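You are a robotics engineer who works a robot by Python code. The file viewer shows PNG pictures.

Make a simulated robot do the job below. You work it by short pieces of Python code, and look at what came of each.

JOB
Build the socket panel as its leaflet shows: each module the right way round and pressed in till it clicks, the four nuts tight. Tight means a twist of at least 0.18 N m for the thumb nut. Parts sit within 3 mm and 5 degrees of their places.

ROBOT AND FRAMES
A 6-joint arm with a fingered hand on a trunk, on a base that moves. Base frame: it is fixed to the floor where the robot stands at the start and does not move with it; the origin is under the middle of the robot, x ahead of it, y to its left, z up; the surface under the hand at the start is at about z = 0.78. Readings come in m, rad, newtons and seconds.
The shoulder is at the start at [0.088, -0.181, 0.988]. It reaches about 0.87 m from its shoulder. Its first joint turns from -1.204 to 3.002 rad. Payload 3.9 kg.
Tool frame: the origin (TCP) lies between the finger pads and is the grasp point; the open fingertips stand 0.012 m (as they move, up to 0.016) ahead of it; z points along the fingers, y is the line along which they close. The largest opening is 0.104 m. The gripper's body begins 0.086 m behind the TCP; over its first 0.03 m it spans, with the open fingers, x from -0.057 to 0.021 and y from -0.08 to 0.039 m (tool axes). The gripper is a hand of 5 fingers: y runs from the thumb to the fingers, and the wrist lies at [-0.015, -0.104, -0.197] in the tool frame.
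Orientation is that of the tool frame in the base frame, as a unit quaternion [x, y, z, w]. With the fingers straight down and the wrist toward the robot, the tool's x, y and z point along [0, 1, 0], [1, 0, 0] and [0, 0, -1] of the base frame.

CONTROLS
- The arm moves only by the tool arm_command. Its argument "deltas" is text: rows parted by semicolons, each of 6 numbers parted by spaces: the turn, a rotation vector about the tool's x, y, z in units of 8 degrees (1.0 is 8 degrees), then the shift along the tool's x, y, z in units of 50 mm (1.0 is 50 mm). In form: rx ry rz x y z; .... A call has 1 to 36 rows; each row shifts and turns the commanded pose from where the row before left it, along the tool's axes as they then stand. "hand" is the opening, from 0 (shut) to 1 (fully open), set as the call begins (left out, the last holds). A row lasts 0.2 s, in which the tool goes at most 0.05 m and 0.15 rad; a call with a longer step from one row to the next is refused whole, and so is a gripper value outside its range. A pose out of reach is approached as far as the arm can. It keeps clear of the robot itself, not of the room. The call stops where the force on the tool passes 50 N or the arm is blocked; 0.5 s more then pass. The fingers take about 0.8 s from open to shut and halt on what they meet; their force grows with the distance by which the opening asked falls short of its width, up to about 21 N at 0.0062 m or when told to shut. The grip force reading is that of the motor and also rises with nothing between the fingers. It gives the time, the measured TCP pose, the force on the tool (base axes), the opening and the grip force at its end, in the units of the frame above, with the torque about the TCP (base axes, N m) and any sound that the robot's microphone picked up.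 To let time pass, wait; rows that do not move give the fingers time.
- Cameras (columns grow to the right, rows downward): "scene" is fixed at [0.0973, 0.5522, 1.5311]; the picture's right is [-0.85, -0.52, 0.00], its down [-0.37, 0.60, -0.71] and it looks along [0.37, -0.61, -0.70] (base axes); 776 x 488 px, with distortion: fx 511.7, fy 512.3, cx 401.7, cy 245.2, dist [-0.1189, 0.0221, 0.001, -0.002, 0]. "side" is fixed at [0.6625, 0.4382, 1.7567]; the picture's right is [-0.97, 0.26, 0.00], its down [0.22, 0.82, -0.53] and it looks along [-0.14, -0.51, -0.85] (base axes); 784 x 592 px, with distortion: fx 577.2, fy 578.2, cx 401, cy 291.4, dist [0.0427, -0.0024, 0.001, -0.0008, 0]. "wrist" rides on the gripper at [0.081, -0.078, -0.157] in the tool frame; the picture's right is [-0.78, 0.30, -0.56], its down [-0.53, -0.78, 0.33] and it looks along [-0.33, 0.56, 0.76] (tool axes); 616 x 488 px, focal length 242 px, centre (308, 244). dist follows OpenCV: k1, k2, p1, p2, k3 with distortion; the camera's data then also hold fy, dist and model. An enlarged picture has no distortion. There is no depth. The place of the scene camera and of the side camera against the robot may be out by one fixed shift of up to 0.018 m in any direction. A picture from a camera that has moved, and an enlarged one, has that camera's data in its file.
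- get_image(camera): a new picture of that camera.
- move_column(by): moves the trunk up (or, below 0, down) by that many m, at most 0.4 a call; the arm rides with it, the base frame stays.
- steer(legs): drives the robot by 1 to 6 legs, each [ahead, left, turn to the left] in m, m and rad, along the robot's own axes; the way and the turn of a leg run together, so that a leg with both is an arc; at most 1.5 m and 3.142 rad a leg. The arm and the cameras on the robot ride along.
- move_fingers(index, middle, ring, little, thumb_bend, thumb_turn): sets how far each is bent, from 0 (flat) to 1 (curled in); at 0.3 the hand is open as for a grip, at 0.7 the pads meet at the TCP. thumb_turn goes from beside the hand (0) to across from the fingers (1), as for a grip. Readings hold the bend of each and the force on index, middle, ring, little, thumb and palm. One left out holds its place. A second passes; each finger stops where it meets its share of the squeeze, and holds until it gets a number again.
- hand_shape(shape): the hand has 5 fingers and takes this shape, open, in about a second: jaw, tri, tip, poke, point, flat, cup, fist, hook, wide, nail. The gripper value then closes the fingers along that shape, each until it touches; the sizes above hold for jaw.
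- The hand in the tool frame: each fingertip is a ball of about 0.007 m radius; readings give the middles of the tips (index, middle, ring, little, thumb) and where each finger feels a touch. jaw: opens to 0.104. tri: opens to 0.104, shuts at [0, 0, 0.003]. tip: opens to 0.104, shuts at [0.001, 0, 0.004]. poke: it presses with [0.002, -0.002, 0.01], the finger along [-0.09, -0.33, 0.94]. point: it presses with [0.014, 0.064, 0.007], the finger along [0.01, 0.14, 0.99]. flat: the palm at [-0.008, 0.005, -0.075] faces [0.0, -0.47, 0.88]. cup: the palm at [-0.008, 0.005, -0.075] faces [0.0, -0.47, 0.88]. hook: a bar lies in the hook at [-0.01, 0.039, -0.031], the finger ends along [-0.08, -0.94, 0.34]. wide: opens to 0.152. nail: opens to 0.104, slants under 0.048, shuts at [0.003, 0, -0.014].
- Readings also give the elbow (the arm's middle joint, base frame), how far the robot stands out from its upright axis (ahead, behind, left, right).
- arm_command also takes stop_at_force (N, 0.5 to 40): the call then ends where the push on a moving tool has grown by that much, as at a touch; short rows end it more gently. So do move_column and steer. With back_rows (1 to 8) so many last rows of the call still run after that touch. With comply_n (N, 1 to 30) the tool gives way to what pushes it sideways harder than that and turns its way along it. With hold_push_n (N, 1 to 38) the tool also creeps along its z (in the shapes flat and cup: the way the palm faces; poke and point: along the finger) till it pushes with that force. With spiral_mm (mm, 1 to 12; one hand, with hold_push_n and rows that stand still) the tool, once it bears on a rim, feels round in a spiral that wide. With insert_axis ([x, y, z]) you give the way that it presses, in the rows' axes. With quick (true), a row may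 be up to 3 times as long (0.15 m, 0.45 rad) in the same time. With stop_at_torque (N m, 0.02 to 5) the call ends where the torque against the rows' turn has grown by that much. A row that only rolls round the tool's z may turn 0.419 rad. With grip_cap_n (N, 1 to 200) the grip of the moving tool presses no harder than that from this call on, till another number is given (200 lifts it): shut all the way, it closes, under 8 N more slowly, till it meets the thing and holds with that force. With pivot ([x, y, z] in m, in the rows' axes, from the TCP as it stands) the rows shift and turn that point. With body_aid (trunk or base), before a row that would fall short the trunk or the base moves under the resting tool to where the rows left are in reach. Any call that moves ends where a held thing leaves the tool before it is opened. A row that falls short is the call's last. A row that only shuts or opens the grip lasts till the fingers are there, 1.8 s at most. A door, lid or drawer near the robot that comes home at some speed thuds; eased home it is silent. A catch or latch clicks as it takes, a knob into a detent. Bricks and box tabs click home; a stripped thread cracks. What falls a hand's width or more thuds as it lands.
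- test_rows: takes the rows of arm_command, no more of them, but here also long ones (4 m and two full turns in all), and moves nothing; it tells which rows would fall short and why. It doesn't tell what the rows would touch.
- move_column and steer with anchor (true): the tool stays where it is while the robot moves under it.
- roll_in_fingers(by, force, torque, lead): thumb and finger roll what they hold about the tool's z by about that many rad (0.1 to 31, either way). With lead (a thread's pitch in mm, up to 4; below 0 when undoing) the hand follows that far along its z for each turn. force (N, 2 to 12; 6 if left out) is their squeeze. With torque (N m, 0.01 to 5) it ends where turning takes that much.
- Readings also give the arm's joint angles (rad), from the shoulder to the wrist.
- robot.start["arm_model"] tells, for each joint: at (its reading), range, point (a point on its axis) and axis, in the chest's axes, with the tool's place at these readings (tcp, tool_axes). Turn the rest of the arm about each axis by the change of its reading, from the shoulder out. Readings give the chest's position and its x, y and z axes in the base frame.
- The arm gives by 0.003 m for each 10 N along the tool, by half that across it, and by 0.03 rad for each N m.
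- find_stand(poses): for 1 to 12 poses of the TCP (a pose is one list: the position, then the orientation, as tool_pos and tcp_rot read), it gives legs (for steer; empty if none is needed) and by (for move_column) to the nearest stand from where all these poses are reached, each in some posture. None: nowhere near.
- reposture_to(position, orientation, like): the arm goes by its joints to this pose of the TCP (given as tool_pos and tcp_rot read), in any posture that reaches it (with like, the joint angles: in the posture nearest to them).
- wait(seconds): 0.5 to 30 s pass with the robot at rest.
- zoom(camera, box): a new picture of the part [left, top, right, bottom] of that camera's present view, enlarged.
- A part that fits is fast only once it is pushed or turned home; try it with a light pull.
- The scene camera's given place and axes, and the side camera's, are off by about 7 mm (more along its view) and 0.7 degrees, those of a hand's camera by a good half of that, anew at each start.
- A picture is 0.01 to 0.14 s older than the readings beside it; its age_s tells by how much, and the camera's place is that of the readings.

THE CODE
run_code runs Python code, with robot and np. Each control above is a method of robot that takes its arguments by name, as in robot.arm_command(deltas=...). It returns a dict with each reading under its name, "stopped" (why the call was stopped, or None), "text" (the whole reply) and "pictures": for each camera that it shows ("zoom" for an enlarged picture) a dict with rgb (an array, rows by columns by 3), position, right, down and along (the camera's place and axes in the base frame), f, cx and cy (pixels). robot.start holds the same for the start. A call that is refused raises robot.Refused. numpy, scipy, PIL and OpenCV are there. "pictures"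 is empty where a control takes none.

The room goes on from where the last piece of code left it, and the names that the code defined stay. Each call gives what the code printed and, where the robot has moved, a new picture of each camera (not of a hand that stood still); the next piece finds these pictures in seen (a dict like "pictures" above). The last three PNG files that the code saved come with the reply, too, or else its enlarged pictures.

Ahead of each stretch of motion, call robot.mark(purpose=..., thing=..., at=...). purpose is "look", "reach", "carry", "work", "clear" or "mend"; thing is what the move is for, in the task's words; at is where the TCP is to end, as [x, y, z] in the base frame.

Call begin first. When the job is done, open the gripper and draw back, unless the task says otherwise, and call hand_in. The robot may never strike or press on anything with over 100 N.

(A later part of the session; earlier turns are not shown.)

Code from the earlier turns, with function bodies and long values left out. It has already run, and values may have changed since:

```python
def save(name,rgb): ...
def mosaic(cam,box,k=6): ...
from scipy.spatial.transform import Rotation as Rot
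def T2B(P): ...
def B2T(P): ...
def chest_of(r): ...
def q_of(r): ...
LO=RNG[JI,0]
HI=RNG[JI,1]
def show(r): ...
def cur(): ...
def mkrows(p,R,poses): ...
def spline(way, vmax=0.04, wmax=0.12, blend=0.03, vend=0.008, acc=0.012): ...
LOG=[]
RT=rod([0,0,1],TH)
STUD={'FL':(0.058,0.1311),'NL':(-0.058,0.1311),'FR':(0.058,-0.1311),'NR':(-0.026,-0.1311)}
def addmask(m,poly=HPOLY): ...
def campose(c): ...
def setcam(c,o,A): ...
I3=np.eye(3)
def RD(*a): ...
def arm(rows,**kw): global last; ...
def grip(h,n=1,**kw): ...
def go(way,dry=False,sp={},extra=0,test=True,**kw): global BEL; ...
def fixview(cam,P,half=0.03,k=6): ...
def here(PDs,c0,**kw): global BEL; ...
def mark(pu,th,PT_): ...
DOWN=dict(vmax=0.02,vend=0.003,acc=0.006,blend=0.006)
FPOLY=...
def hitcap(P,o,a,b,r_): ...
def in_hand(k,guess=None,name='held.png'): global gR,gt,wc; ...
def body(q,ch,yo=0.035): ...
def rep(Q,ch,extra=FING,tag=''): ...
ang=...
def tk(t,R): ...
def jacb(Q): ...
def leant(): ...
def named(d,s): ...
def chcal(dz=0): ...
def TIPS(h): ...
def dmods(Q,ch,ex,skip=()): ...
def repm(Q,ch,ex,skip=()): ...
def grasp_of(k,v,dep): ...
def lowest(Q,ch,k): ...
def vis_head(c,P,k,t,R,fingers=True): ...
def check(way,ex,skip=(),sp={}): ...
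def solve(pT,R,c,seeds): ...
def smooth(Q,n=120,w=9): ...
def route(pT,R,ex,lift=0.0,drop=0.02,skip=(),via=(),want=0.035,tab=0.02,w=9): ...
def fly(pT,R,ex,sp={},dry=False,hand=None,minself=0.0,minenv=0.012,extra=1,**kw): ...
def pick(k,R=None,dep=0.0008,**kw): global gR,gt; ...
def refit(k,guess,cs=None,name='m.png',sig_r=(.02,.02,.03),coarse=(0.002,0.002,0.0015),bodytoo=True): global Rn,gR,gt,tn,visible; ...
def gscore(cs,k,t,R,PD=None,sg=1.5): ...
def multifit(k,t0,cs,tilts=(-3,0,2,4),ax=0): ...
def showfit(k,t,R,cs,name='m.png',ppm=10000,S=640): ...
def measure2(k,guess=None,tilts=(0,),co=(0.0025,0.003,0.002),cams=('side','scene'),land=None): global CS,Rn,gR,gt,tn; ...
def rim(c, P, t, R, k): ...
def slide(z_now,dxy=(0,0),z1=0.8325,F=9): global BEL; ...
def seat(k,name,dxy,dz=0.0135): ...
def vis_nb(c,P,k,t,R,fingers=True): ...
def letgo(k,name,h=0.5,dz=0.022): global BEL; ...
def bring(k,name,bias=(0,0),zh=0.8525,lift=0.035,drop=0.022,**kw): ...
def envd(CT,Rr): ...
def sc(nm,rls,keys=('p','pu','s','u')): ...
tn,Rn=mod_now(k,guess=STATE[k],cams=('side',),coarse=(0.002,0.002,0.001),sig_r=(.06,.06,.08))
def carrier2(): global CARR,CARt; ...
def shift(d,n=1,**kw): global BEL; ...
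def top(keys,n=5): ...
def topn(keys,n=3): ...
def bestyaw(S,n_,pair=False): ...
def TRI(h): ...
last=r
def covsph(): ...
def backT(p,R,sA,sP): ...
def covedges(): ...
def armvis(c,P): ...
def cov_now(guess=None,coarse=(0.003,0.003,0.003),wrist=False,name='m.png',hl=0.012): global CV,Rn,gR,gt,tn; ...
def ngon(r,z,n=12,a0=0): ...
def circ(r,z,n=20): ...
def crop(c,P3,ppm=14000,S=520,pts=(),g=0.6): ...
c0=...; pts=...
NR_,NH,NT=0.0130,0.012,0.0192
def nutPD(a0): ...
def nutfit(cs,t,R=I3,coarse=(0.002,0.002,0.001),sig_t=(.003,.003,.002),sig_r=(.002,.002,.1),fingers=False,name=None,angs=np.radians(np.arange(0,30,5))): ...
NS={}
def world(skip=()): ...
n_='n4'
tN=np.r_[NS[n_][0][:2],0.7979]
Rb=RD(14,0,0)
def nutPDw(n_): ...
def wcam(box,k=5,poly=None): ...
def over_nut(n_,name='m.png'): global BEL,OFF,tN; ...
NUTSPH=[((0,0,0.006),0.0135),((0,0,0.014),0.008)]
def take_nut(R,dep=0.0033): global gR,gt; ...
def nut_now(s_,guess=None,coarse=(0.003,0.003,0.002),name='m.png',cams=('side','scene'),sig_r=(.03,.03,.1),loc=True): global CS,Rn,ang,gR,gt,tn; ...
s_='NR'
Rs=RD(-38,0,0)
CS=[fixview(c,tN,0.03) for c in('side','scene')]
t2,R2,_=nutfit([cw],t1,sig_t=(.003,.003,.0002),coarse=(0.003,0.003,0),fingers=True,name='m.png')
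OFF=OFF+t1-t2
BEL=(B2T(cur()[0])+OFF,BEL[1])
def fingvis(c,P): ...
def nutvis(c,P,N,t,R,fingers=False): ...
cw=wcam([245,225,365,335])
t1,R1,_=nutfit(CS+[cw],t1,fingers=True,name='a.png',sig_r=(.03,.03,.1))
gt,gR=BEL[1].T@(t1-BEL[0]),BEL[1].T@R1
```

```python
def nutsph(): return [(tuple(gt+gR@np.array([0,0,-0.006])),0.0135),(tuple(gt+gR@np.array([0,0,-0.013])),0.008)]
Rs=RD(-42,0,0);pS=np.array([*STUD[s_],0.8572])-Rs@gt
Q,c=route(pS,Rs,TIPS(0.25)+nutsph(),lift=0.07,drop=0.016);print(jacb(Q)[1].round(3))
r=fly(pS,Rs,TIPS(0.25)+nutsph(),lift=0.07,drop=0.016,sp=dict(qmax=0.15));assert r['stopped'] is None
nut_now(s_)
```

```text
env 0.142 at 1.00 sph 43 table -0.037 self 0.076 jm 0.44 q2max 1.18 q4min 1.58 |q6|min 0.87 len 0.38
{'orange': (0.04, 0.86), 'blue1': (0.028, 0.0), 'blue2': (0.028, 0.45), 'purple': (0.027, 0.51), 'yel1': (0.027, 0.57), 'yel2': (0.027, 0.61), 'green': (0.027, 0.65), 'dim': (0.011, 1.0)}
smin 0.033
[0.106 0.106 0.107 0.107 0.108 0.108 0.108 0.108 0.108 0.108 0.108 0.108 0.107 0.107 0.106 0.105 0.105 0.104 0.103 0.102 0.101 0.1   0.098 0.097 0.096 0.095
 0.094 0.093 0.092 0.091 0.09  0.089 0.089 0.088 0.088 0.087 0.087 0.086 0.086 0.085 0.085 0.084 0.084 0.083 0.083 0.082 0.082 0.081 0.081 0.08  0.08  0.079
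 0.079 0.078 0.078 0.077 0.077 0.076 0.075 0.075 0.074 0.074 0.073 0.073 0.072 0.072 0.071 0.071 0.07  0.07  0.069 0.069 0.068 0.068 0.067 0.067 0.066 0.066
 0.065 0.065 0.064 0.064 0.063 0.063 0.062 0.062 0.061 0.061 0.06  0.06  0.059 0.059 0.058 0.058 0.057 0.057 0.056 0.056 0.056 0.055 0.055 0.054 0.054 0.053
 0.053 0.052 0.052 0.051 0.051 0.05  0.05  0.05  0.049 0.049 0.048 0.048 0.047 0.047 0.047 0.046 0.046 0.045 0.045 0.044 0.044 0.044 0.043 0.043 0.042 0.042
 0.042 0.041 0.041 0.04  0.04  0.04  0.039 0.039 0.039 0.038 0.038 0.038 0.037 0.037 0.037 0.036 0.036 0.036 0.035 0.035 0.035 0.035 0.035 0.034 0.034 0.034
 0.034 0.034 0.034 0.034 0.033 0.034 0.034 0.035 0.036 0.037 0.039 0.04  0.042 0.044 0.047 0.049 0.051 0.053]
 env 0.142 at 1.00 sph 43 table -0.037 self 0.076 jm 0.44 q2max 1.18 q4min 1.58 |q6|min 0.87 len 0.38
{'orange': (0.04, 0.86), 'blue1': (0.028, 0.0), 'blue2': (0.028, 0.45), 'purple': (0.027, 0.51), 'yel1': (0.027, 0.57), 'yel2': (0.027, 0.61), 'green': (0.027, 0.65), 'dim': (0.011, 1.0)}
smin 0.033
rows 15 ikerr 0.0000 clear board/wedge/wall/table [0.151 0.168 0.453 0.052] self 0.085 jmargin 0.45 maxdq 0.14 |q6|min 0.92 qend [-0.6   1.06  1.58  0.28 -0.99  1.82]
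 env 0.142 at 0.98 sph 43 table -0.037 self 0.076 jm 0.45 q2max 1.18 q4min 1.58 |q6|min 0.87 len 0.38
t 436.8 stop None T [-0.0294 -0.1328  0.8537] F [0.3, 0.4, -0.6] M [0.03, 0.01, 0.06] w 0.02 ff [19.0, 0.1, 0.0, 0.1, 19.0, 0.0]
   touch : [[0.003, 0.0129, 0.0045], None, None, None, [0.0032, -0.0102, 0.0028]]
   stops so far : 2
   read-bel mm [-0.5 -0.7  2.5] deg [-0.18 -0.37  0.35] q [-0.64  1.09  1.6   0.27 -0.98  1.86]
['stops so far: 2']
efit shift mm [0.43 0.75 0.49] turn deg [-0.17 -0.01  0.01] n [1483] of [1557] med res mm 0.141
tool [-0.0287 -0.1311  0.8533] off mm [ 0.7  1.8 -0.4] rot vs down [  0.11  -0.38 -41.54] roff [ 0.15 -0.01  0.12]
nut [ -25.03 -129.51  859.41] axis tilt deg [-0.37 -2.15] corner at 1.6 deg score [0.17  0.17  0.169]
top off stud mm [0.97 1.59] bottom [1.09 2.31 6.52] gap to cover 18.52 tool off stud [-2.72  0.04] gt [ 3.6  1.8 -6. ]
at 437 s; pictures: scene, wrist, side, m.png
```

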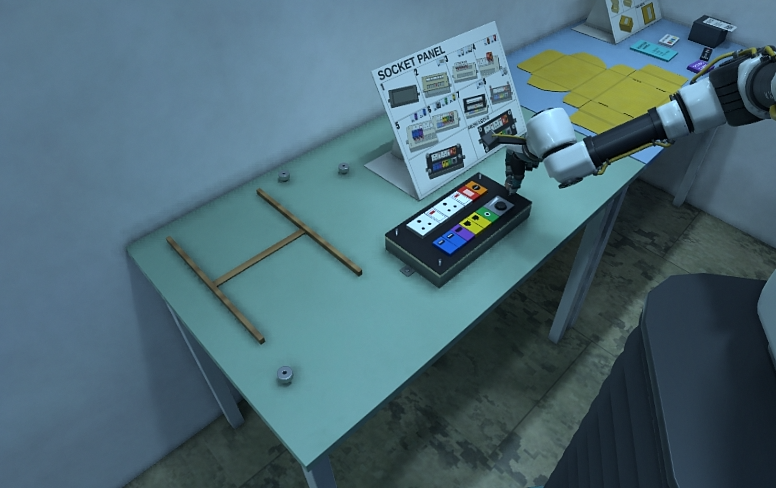

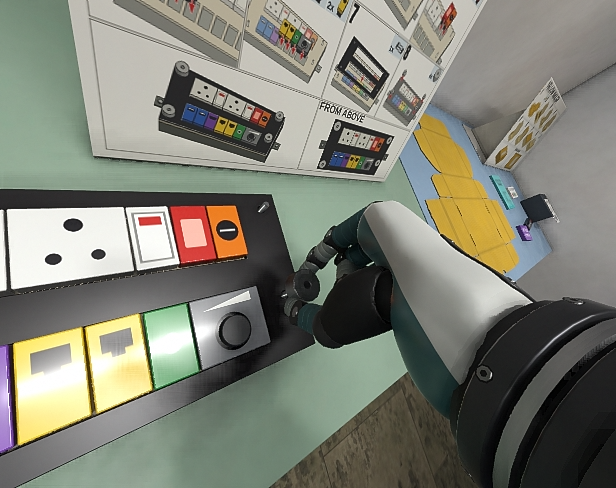

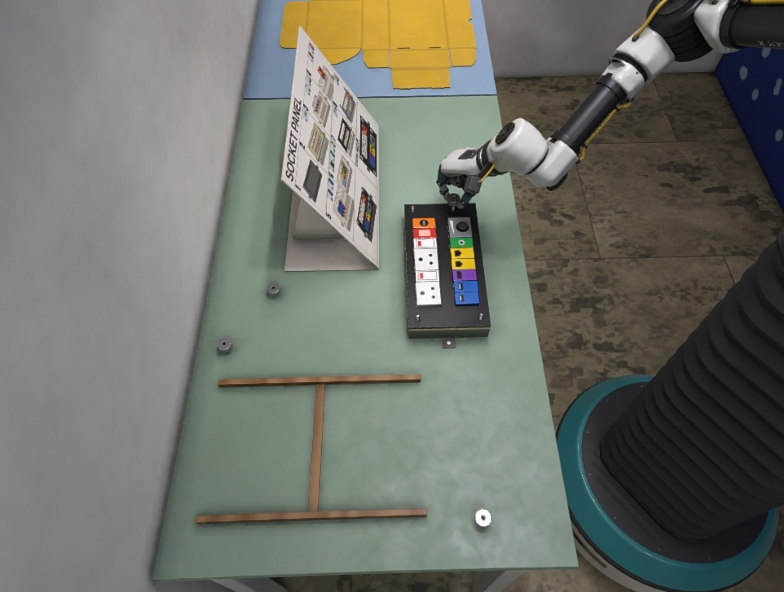

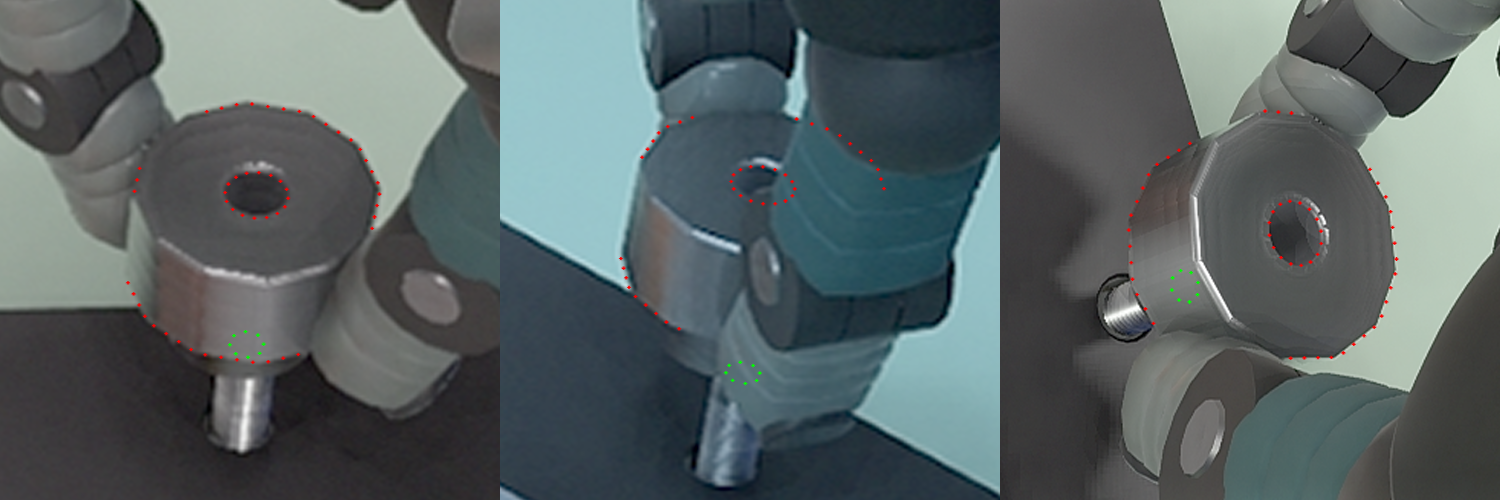

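```python
def nut_to(s_,z,fr=0.8,bias=(0,0),F=4):
    a=Rn[:,2];w=np.cross(a,[0,0,1.])*fr;dR=Rot.from_rotvec(w).as_matrix();bt=tn-NT*a;tg=np.array([STUD[s_][0]+bias[0],STUD[s_][1]+bias[1],z])
    return go([(tg+dR@(BEL[0]-bt),dR@BEL[1])],sp=dict(vmax=0.003,wmax=0.02,vend=0.0015,acc=0.003,blend=0),stop_at_force=F,extra=1)
r=nut_to(s_,0.8358,bias=(0.0002,0.0004));leant();nut_now(s_)
```

```text
rows 2 ikerr 0.0000 clear board/wedge/wall/table [0.15  0.167 0.453 0.091] self 0.215 jmargin 0.58 maxdq 0.02 |q6|min 1.01 qend [-0.55  1.01  1.56  0.22 -1.03  1.76]
t 438.0 stop None T [-0.0301 -0.1355  0.85  ] F [0.4, 0.5, -0.3] M [-0.01, -0.01, -0.01] w 0.02 ff [19.0, 0.0, 0.0, 0.0, 19.0, 0.0]
   touch : [[0.0037, 0.0141, 0.0037], None, None, None, [0.003, -0.0112, 0.0027]]
   stops so far : 2
   read-bel mm [ 0.1 -1.1  0.6] deg [-0.26  0.08 -0.59]
['stops so far: 2']
efit shift mm [-0.02  0.29  0.08] turn deg [ 0.01 -0.14  0.03] n [1352] of [1426] med res mm 0.145
tool [-0.0298 -0.1328  0.8481] off mm [ 0.4  2.7 -1.9] rot vs down [ -1.92  -0.68 -42.04] roff [0.01 0.05 0.08]
nut [ -25.98 -130.91  854.31] axis tilt deg [ 0.5  -0.97] corner at 14.2 deg score [0.159 0.157 0.157]
top off stud mm [0.02 0.19] bottom [-0.15  0.51  1.42] gap to cover 13.42 tool off stud [-3.76 -1.68] gt [ 3.7  1.7 -6.3]
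at 438 s; pictures: scene, wrist, side, m.png
```

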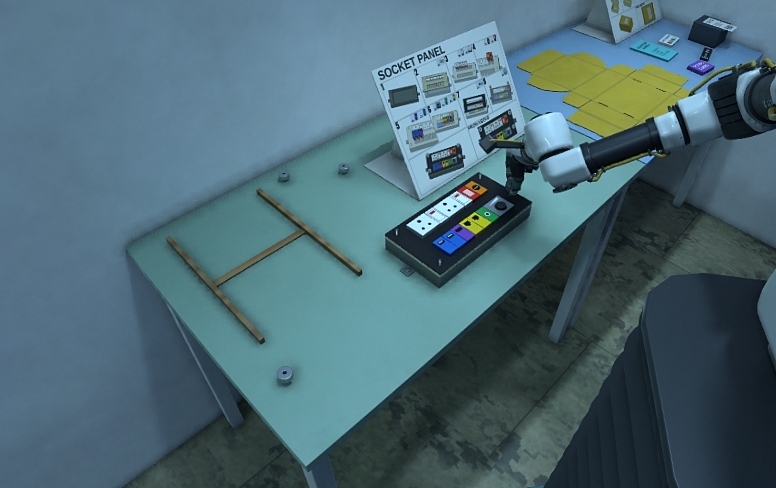

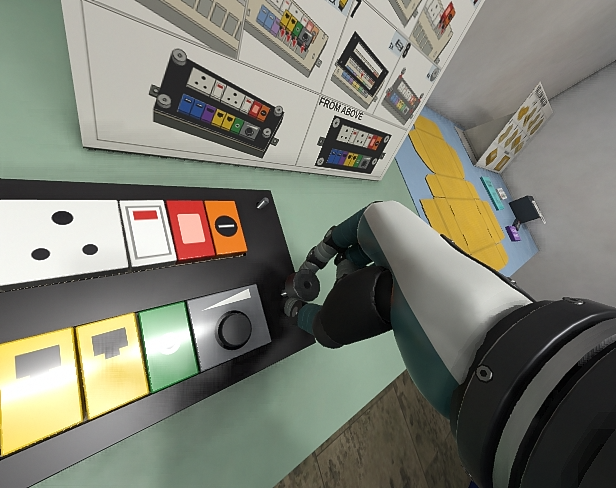

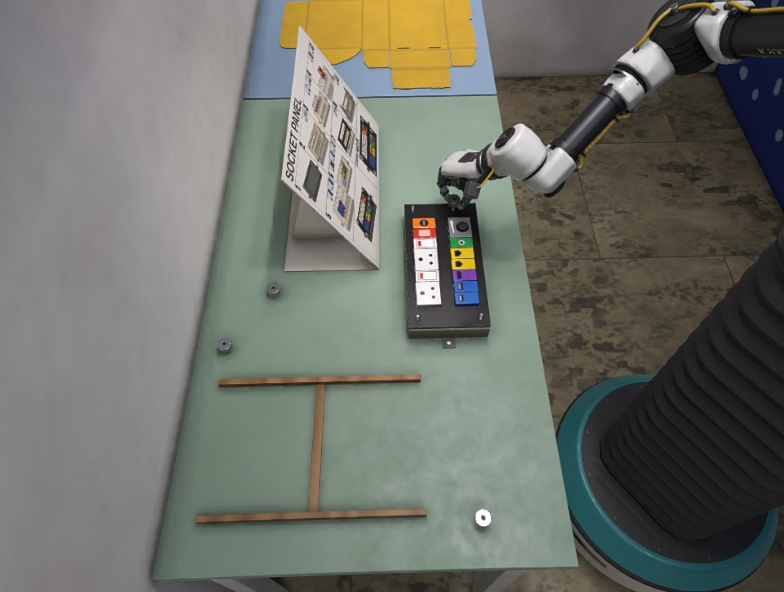

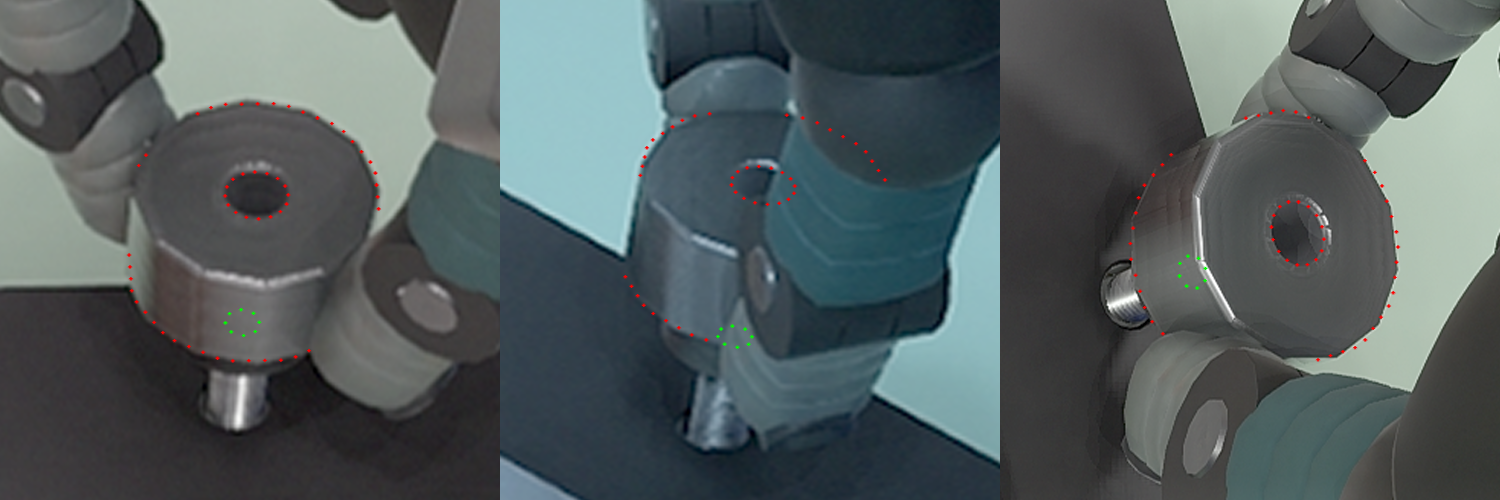

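```python
Rt=BEL[1].T;z0=tn[2];p0=B2T(cur()[0])
rows=[np.r_[0,0,0,Rt@np.array([0.0001,-0.0003,-0.001])/0.05]]+[np.r_[0,0,0,Rt@np.array([0,0,-0.0012])/0.05]]*9
r=arm(rows,stop_at_force=3);leant();dzr=B2T(cur()[0])[2]-p0[2];print(dzr)
nut_now(s_,guess=tn+[0,0,dzr])
```

```text
t 440.0 stop stopped in row 8: the force on the tool changed by as much as was asked; the commanded pose now lies on the row's line, as far along as the tool got T [-0.0298 -0.1351  0.8419] F [0.3, 1.8, -1.0] M [-0.01, 0.02, -0.01] w 0.0194 ff [18.9, 0.0, 0.1, 0.0, 20.1, 0.1]
   touch : [[0.003, 0.0116, 0.004], None, None, None, [0.0039, -0.0117, 0.0028]]
   stops so far : 2
   stopped in row 8 : the force on the tool changed by as much as was asked; the commanded pose now lies on the row's line, as far along as the tool got
['stops so far: 2', "stopped in row 8: the force on the tool changed by as much as was asked; the commanded pose now lies on the row's line, as far along as the tool got"]
-0.008099999999999996
efit shift mm [ 1.34 -0.74 -0.16] turn deg [ 0.07 -0.09  0.04] n [1330] of [1411] med res mm 0.148
tool [-0.0299 -0.1337  0.8424] off mm [-0.1  1.4  0.5] rot vs down [ -1.94  -0.67 -42.02] roff [-0.01  0.06  0.1 ]
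nut [ -26.15 -131.49  848.35] axis tilt deg [-0.94 -2.21] corner at 19.3 deg score [0.162 0.16  0.159]
top off stud mm [-0.15 -0.39] bottom [ 0.17  0.35 -4.53] gap to cover 7.47 tool off stud [-3.88 -2.64] gt [ 4.   1.4 -6.1]
at 440 s; pictures: scene, wrist, side, m.png
```

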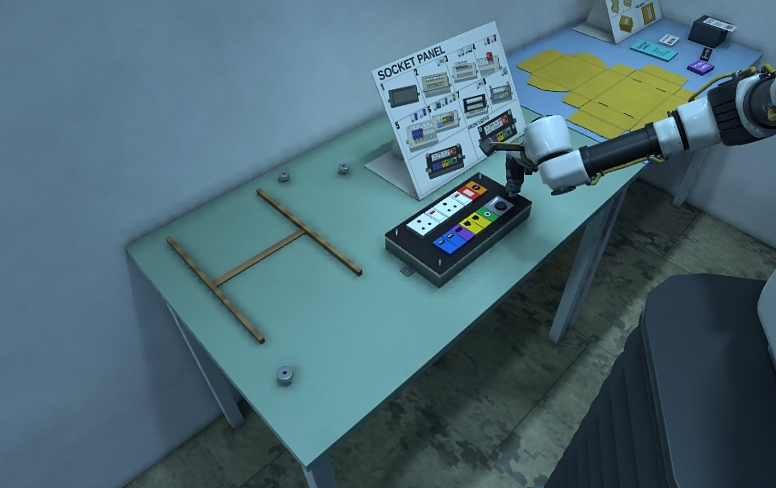

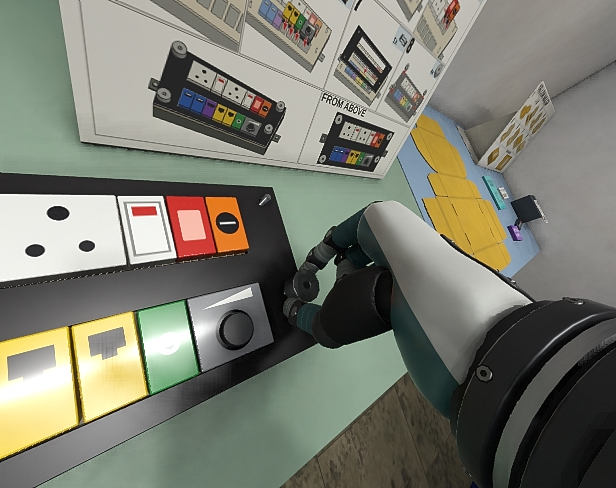

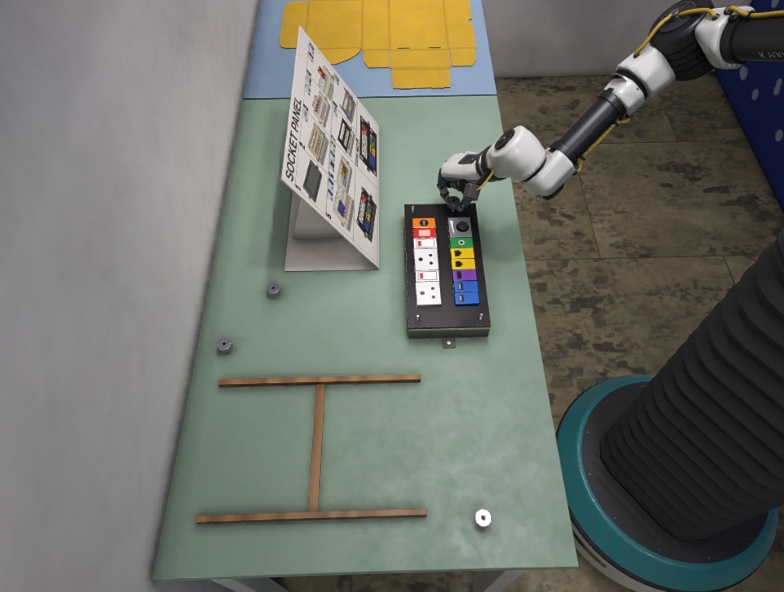

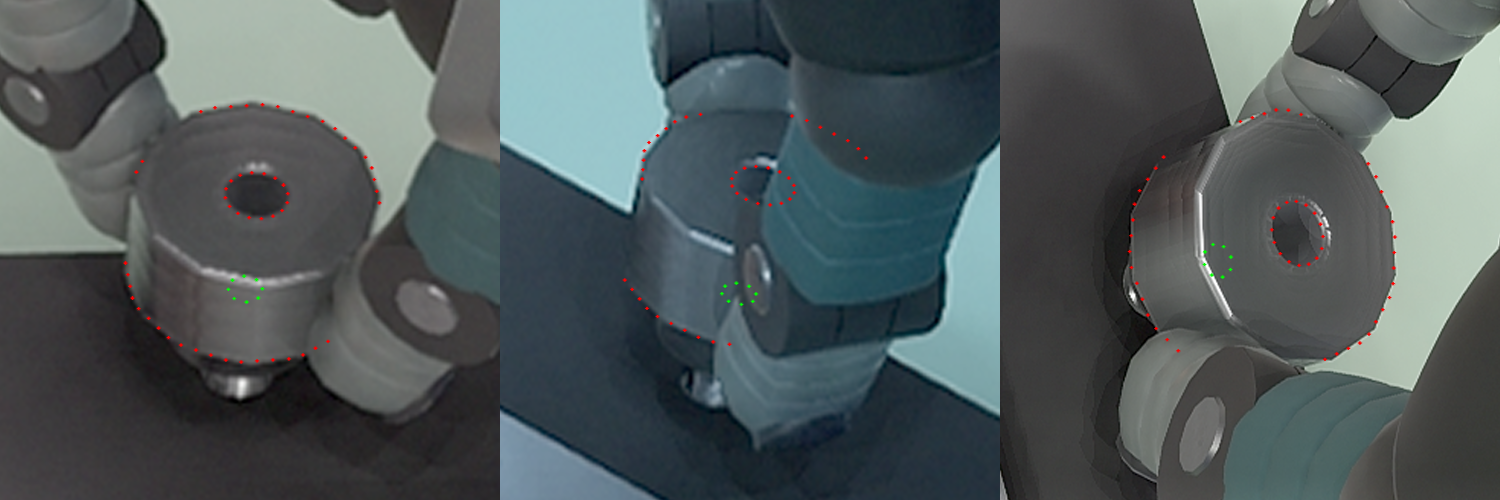

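```python
mark('work','thumb nut',[*STUD[s_],0.8415])
Rs=RD(-40,0,0);PC=np.array([0.0018,0.001,0]);pT=np.array([*STUD[s_],tn[2]+0.0003])-Rs@PC
poses=spline([(T2B(BEL[0]),RT@BEL[1]),(T2B(pT),RT@Rs)],vmax=0.003,wmax=0.02,vend=0.002,acc=0.003,blend=0);rows=[np.zeros(6)]*2+mkrows(T2B(BEL[0]),RT@BEL[1],poses)
r=arm(rows,hand=0.32);BEL=(pT,Rs);leant();nut_now(s_,guess=tn,coarse=(0.001,0.001,0.006))
```

```text
t 442.3 stop None T [-0.0275 -0.1332  0.848 ] F [-0.5, -0.3, 0.1] M [-0.01, 0.07, 0.0] w 0.0333 ff [0.0, 0.0, 0.0, 0.0, 0.0, 0.0]
   stops so far : 2
['stops so far: 2']
efit shift mm [ 0.54  0.18 -0.45] turn deg [-0.12  0.01 -0.14] n [1452] of [1527] med res mm 0.139
tool [-0.027  -0.1323  0.8476] off mm [ 0.5  0.9 -0.4] rot vs down [  0.25   0.01 -39.76] roff [ 0.23 -0.08  0.08]
nut [ -26.2  -130.65  846.09] axis tilt deg [-0.13 -0.81] corner at 29.8 deg score [0.171 0.17  0.17 ]
top off stud mm [-0.2   0.45] bottom [-0.16  0.72 -6.8 ] gap to cover 5.20 tool off stud [-1.   -1.23] gt [ 1.8 -0.5  1.6]
at 442 s; pictures: scene, wrist, side, m.png
```

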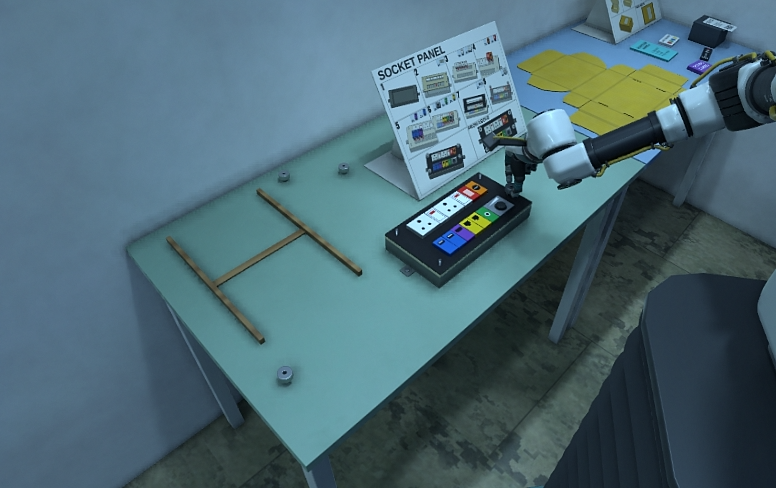

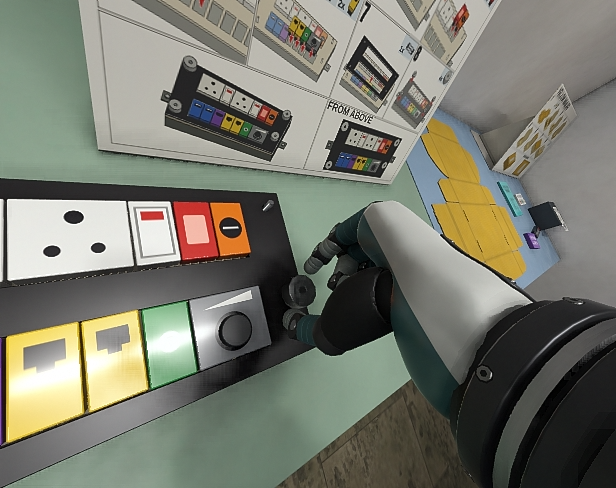

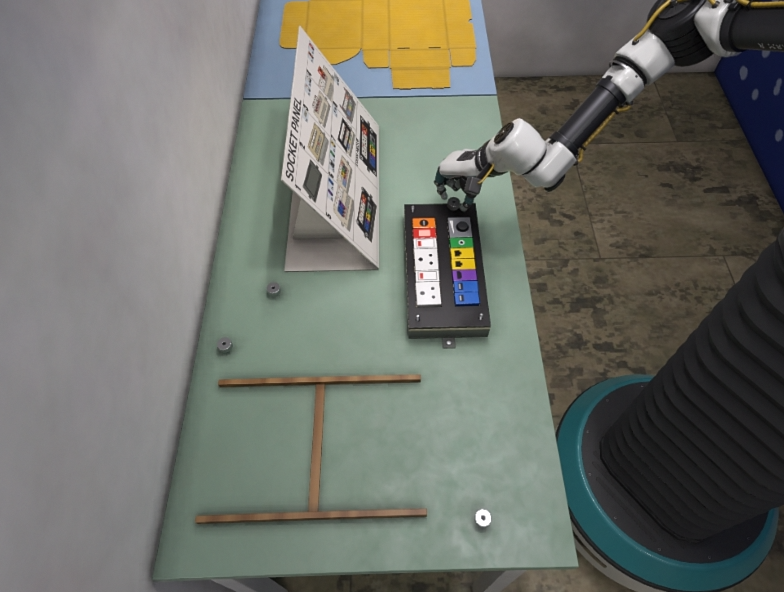

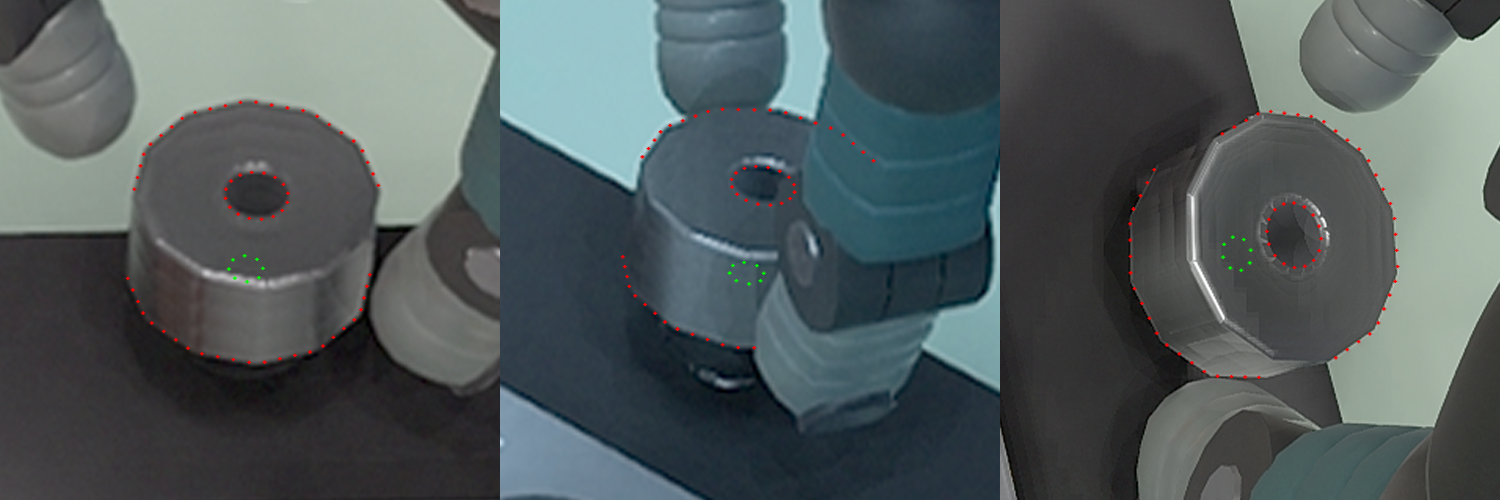

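```python
shift(np.array([0,0,-0.0013]));zb=tn[2]
def roll(**kw):
    global last,BEL
    r=robot.roll_in_fingers(**kw);last=r;LOG.append(r);show(r);BEL=(B2T(cur()[0])+OFF,RT.T@cur()[1])
    print([l for l in r['text'].split('\n') if l.split(':')[0] not in('time_s','tool_pos','tcp_rot','wrist_force','torque','width','finger_force','shape','bend','finger forces','elbow','trunk travel left (down, up)','robot x, y, heading','stands out','chest position','chest axes')]);return r
r=roll(by=12.6,force=8,torque=0.25,lead=1.0)
nut_now(s_,guess=tn-[0,0,0.002],coarse=(0.001,0.001,0.004));print('sank mm',(zb-tn[2])*1000)
```

```text
t 442.7 stop None T [-0.0272 -0.1347  0.8472] F [0.3, 0.4, -0.9] M [0.01, 0.0, 0.02] w 0.0333 ff [0.1, 0.0, 0.1, 0.1, 0.0, 0.0]
   stops so far : 2
t 479.5 stop None T [-0.027  -0.1338  0.8446] F [-0.1, -0.5, -0.3] M [0.02, 0.0, 0.02] w 0.0265 ff [0.1, 0.0, 0.0, 0.0, 0.1, 0.0]
['mean force: [-0.51, -0.35, 0.39]', 'fingertips: [[0.0059, 0.0201, 0.0038], [-0.0082, -0.0024, -0.0514], [-0.0249, -0.0059, -0.059], [-0.0371, -0.0076, -0.0642], [-0.0061, -0.0212, 0.0031]]', 'joint angles: [-0.59, 1.044, 0.0, 1.559, 0.253, -0.958, 1.78]', 'stops so far: 2', 'fingers rolled: 12.619', 'strokes: 17']
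efit shift mm [ 0.74  0.66 -0.39] turn deg [ 0.02 -0.09  0.12] n [1450] of [1530] med res mm 0.151
tool [-0.0264 -0.1318  0.8445] off mm [ 0.5  2.  -0.1] rot vs down [  0.02   0.02 -39.83] roff [0.02 0.01 0.01]
nut [ -26.18 -130.57  843.53] axis tilt deg [ 0.02 -0.65] corner at 25.7 deg score [0.169 0.169 0.169]
top off stud mm [-0.18  0.53] bottom [-0.19  0.75 -9.36] gap to cover 2.64 tool off stud [-0.44 -0.72] gt [ 1.1 -0.6  1. ]
sank mm 2.560185562350936
at 479 s; pictures: scene, wrist, side, m.png
```

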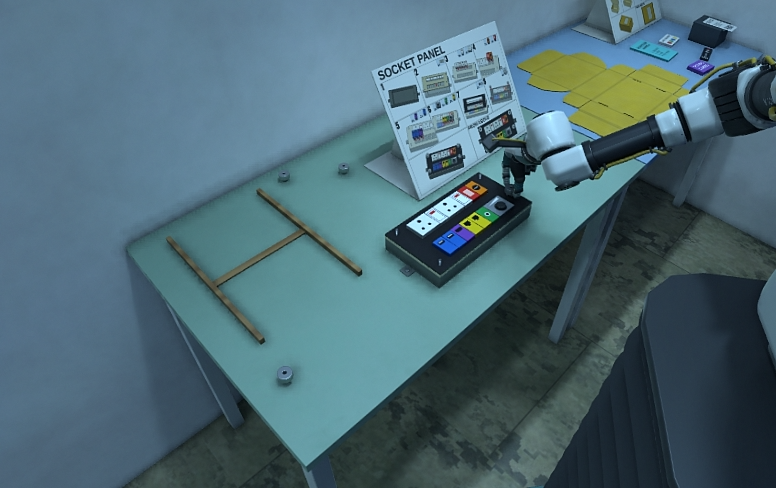

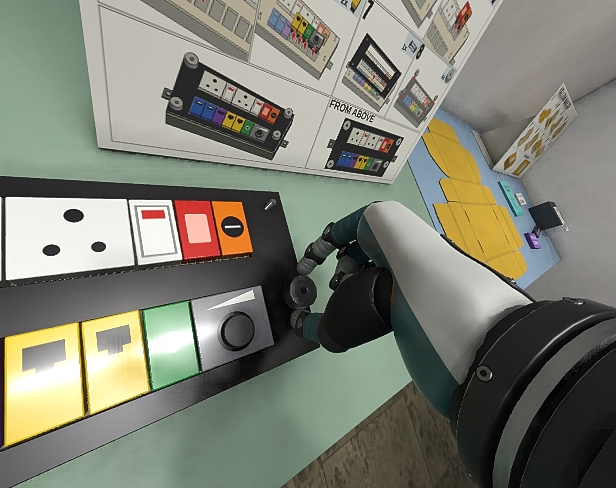

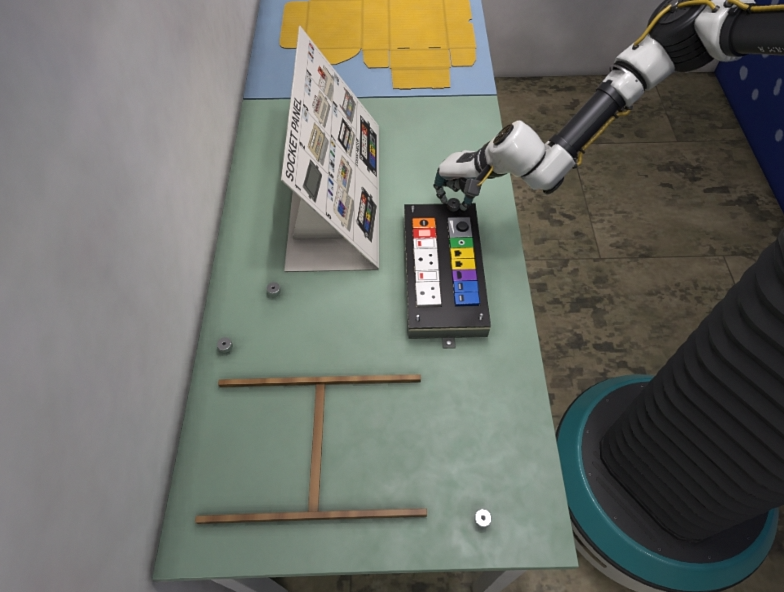

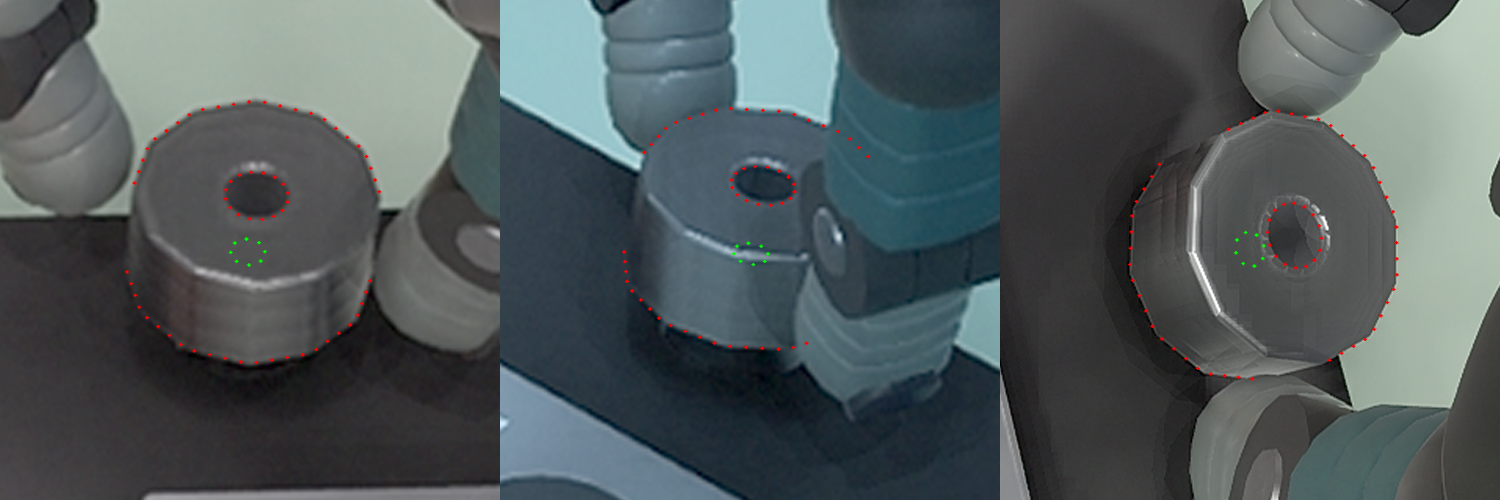

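```python
zb=tn[2];r=roll(by=22,force=8,torque=0.25,lead=1.25)
nut_now(s_,guess=tn-[0,0,0.0025],coarse=(0.001,0.001,0.002));print('sank mm',(zb-tn[2])*1000)
```

```text
t 545.4 stop None T [-0.0317 -0.1273  0.8426] F [-1.3, 0.4, -0.1] M [0.01, -0.02, 0.04] w 0.0243 ff [0.4, 0.0, 0.1, 0.0, 0.1, 0.1]
['mean force: [-0.17, 1.37, 0.21]', 'fingertips: [[-0.0005, 0.0186, 0.0023], [-0.0082, -0.0019, -0.0588], [-0.0248, -0.0036, -0.066], [-0.0374, -0.0067, -0.0692], [-0.002, -0.0179, 0.0034]]', 'touch: [[0.003, 0.0122, 0.0026], -, -, -, -]', 'joint angles: [0.202, 0.723, 0.0, 1.004, 0.284, -1.817, 2.34]', 'stops so far: 2', 'fingers rolled: 12.915', 'strokes: 16']
efit shift mm [ 0.64 -0.96  0.09] turn deg [-0.21  0.14  0.13] n [966] of [995] med res mm 0.132
tool [-0.031  -0.1267  0.8426] off mm [0.8 0.7 0. ] rot vs down [  -0.52    1.51 -120.2 ] roff [ 0.12 -0.17  0.05]
nut [ -26.19 -130.8   841.69] axis tilt deg [-0.48 -0.13] corner at 6.1 deg score [0.117 0.117 0.116]
top off stud mm [-0.19  0.3 ] bottom [ -0.03   0.34 -11.21] gap to cover 0.79 tool off stud [-4.96  4.43] gt [6.2 1.2 0.8]
sank mm 1.84262819659331
at 545 s; pictures: scene, wrist, side, m.png
```

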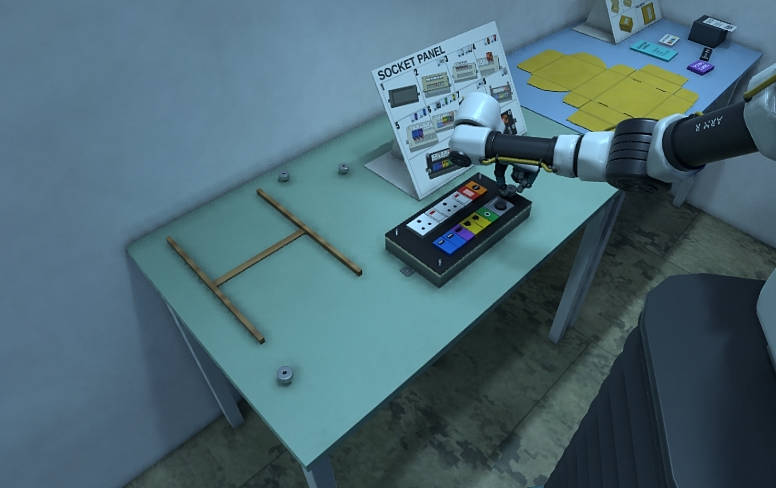

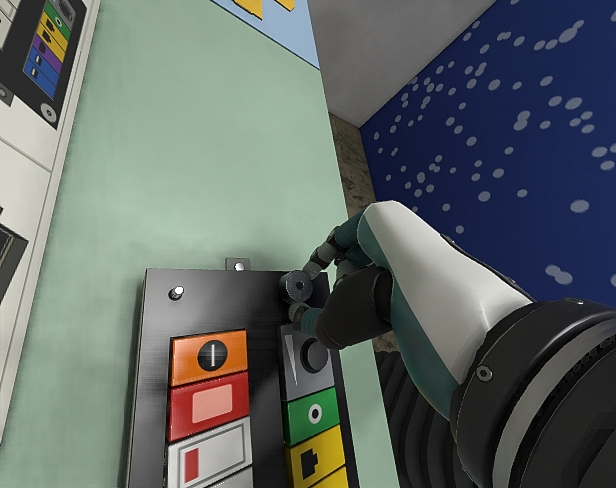

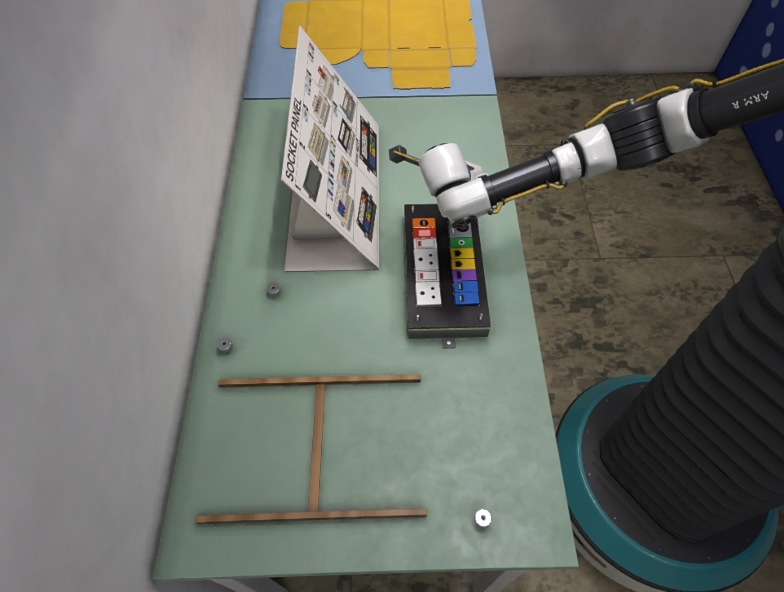

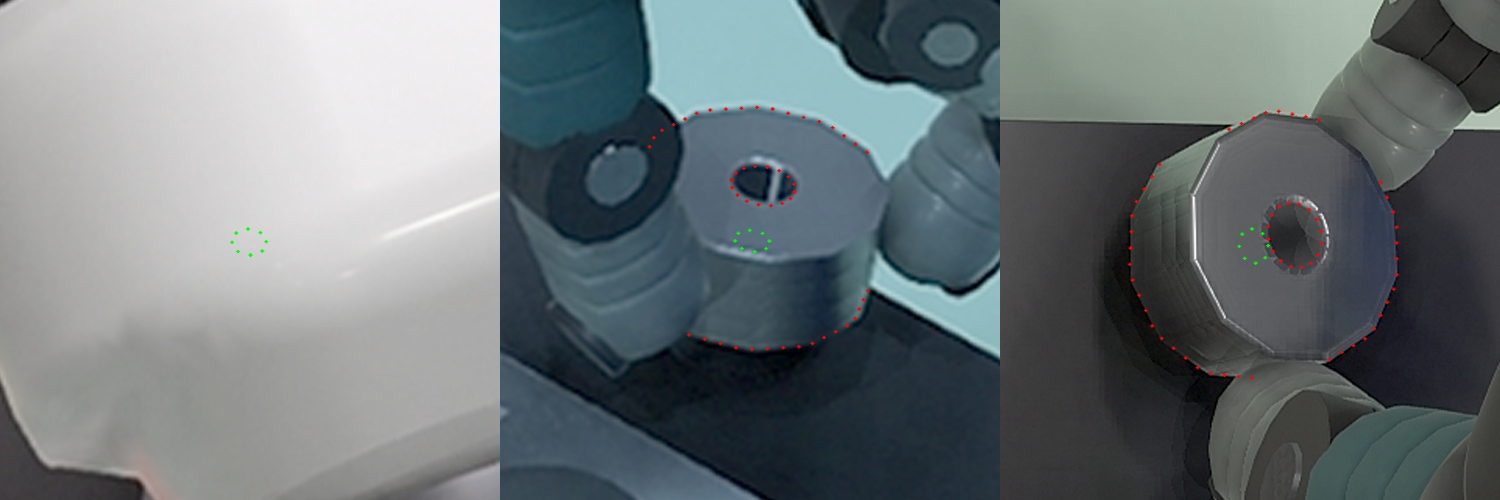

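```python
print(r['text']);print({k_:v for k_,v in r.items() if k_ not in robot.start and k_!='pictures'})
```

```text
time_s: 545.4
tool_pos: [0.359, -0.3032, 0.8426]
tcp_rot: [0.927, -0.374, -0.011, -0.005]
wrist_force: [-1.3, 0.4, -0.1]
mean force: [-0.17, 1.37, 0.21]
torque: [0.01, -0.02, 0.04]
width: 0.0243
finger_force: 0.1
shape: tip
bend: [0.62, 1.0, 1.0, 1.0, 0.62, 1.0]
finger forces: [0.4, 0.0, 0.1, 0.0, 0.1, 0.1]
fingertips: [[-0.0005, 0.0186, 0.0023], [-0.0082, -0.0019, -0.0588], [-0.0248, -0.0036, -0.066], [-0.0374, -0.0067, -0.0692], [-0.002, -0.0179, 0.0034]]
touch: [[0.003, 0.0122, 0.0026], -, -, -, -]
joint angles: [0.202, 0.723, 0.0, 1.004, 0.284, -1.817, 2.34]
elbow: [0.1226, -0.1443, 1.1094]
trunk travel left (down, up): [-0.449, 0.009]
robot x, y, heading: [-0.1124, 0.1921, 0.386]
stands out: [0.401, 0.322, 0.288, 0.673]
chest position: [-0.1346, 0.1733, 1.346]
chest axes: [[0.9256, 0.3785, -0.0006], [-0.3785, 0.9256, 0.0041], [0.0021, -0.0036, 1.0]]
stops so far: 2
fingers rolled: 12.915
strokes: 16
{'mean force': [-0.17, 1.37, 0.21], 'touch': [[0.003, 0.0122, 0.0026], None, None, None, None], 'stops so far': 2, 'fingers rolled': 12.915, 'strokes': 16}
at 545 s; pictures: none, as the robot has not moved
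```

```python
print(LO,HI,q_of(last))
c=chcal();qq_=q_of(last)
for y_ in(-120,-135,-150,-165):
    qq_=solve(np.array([*STUD[s_],0.8425]),RD(y_,0,0),c,[qq_]);print(y_,qq_.round(2),jacb(qq_[None])[1].round(3));rep(qq_[None].repeat(2,0),c,TIPS(0.25))
c0=np.r_[STUD[s_],0];pts=[(circ(0.008,0.8217)[0]+c0,(0,0,255))]
save('a.png',np.hstack([crop(CS[1],c0+[0,0,0.828],ppm=16000,S=700,pts=pts,g=0.4),crop(CS[2],c0+[0,0,0.828],ppm=16000,S=700,pts=pts,g=0.4)]))
```

```text
[-1.1519 -0.4014  0.0349 -2.8623 -2.0071 -3.002 ] [2.9671 2.5656 2.5133 2.8623 2.0071 3.002 ] [ 0.202  0.723  1.004  0.284 -1.817  2.34 ]
-120 [ 0.21  0.72  0.99  0.27 -1.79  2.34] [0.055]
 env 0.123 at 0.00 sph 30 table -0.005 self 0.174 jm 0.21 q2max 0.72 q4min 0.99 |q6|min 1.79 len 0.00
-135 [ 0.38  0.71  0.75  0.28 -1.82  2.47] [0.038]
 env 0.119 at 0.00 sph 30 table -0.005 self 0.174 jm 0.19 q2max 0.71 q4min 0.75 |q6|min 1.82 len 0.00
Traceback (most recent call last):
  File "code254", line 4, in <module>
    qq_=solve(np.array([*STUD[s_],0.8425]),RD(y_,0,0),c,[qq_]);print(y_,qq_.round(2),jacb(qq_[None])[1].round(3));rep(qq_[None].repeat(2,0),c,TIPS(0.25))
  File "code157", line 8, in solve
    assert best is not None,'no ik';return best[0]
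           ^^^^^^^^^^^^^^^^
AssertionError: no ik
at 545 s; pictures: none, as the robot has not moved
```

```python
PC=np.array([0.0012,0.0,0]);ZT=0.8413
def at_stud(s_,yaw,z): R=RD(yaw,0,0);return np.array([*STUD[s_],z])-R@PC,R
way=[at_stud(s_,-118,0.8475),at_stud(s_,-80,0.8485),at_stud(s_,-42,0.8475),at_stud(s_,-38,ZT+0.0002)];SPT=dict(vmax=0.012,wmax=0.16,vend=0.003,acc=0.005,blend=0.004)
check(way,TIPS(0.38),sp=SPT);r=go(way,sp=SPT,hand=0.38,extra=1);leant()
nut_now(s_,guess=tn,coarse=(0.001,0.001,0.001));a_before=ang
```

```text
env 0.124 at 0.00 sph 30 table -0.005 self 0.174 jm 0.19 q2max 1.06 q4min 1.00 |q6|min 0.92 len 0.02
{'red': (0.03, 0.0), 'orange': (0.023, 0.04), 'dim': (-0.001, 0.0)}
smin 0.054 det -1.64
rows 11 ikerr 0.0000 clear board/wedge/wall/table [0.129 0.138 0.363 0.085] self 0.174 jmargin 0.24 maxdq 0.12 |q6|min 0.93 qend [-0.57  1.01  1.53  0.24 -0.93  1.73]
t 548.0 stop None T [-0.0286 -0.1317  0.843 ] F [-0.8, -0.6, -0.8] M [0.02, 0.0, 0.0] w 0.0422 ff [0.1, 0.0, 0.0, 0.0, 0.0, 0.1]
   stops so far : 2
   read-bel mm [-1.1  1.   1.5] deg [-0.12  0.19  0.22]
['stops so far: 2']
efit shift mm [0.03 1.38 0.19] turn deg [-0.07 -0.13  0.04] n [1475] of [1576] med res mm 0.146
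tool [-0.0284 -0.1315  0.8424] off mm [ 0.2  0.3 -0.6] rot vs down [ -0.12   0.23 -37.74] roff [0.09 0.06 0.04]
nut [ -26.21 -130.68  842.03] axis tilt deg [ 0.38 -0.64] corner at 6.4 deg score [0.173 0.171 0.17 ]
top off stud mm [-0.21  0.42] bottom [ -0.34   0.63 -10.87] gap to cover 1.13 tool off stud [-2.41 -0.35] gt [2.  1.3 0.4]
at 548 s; pictures: scene, wrist, side, m.png
```

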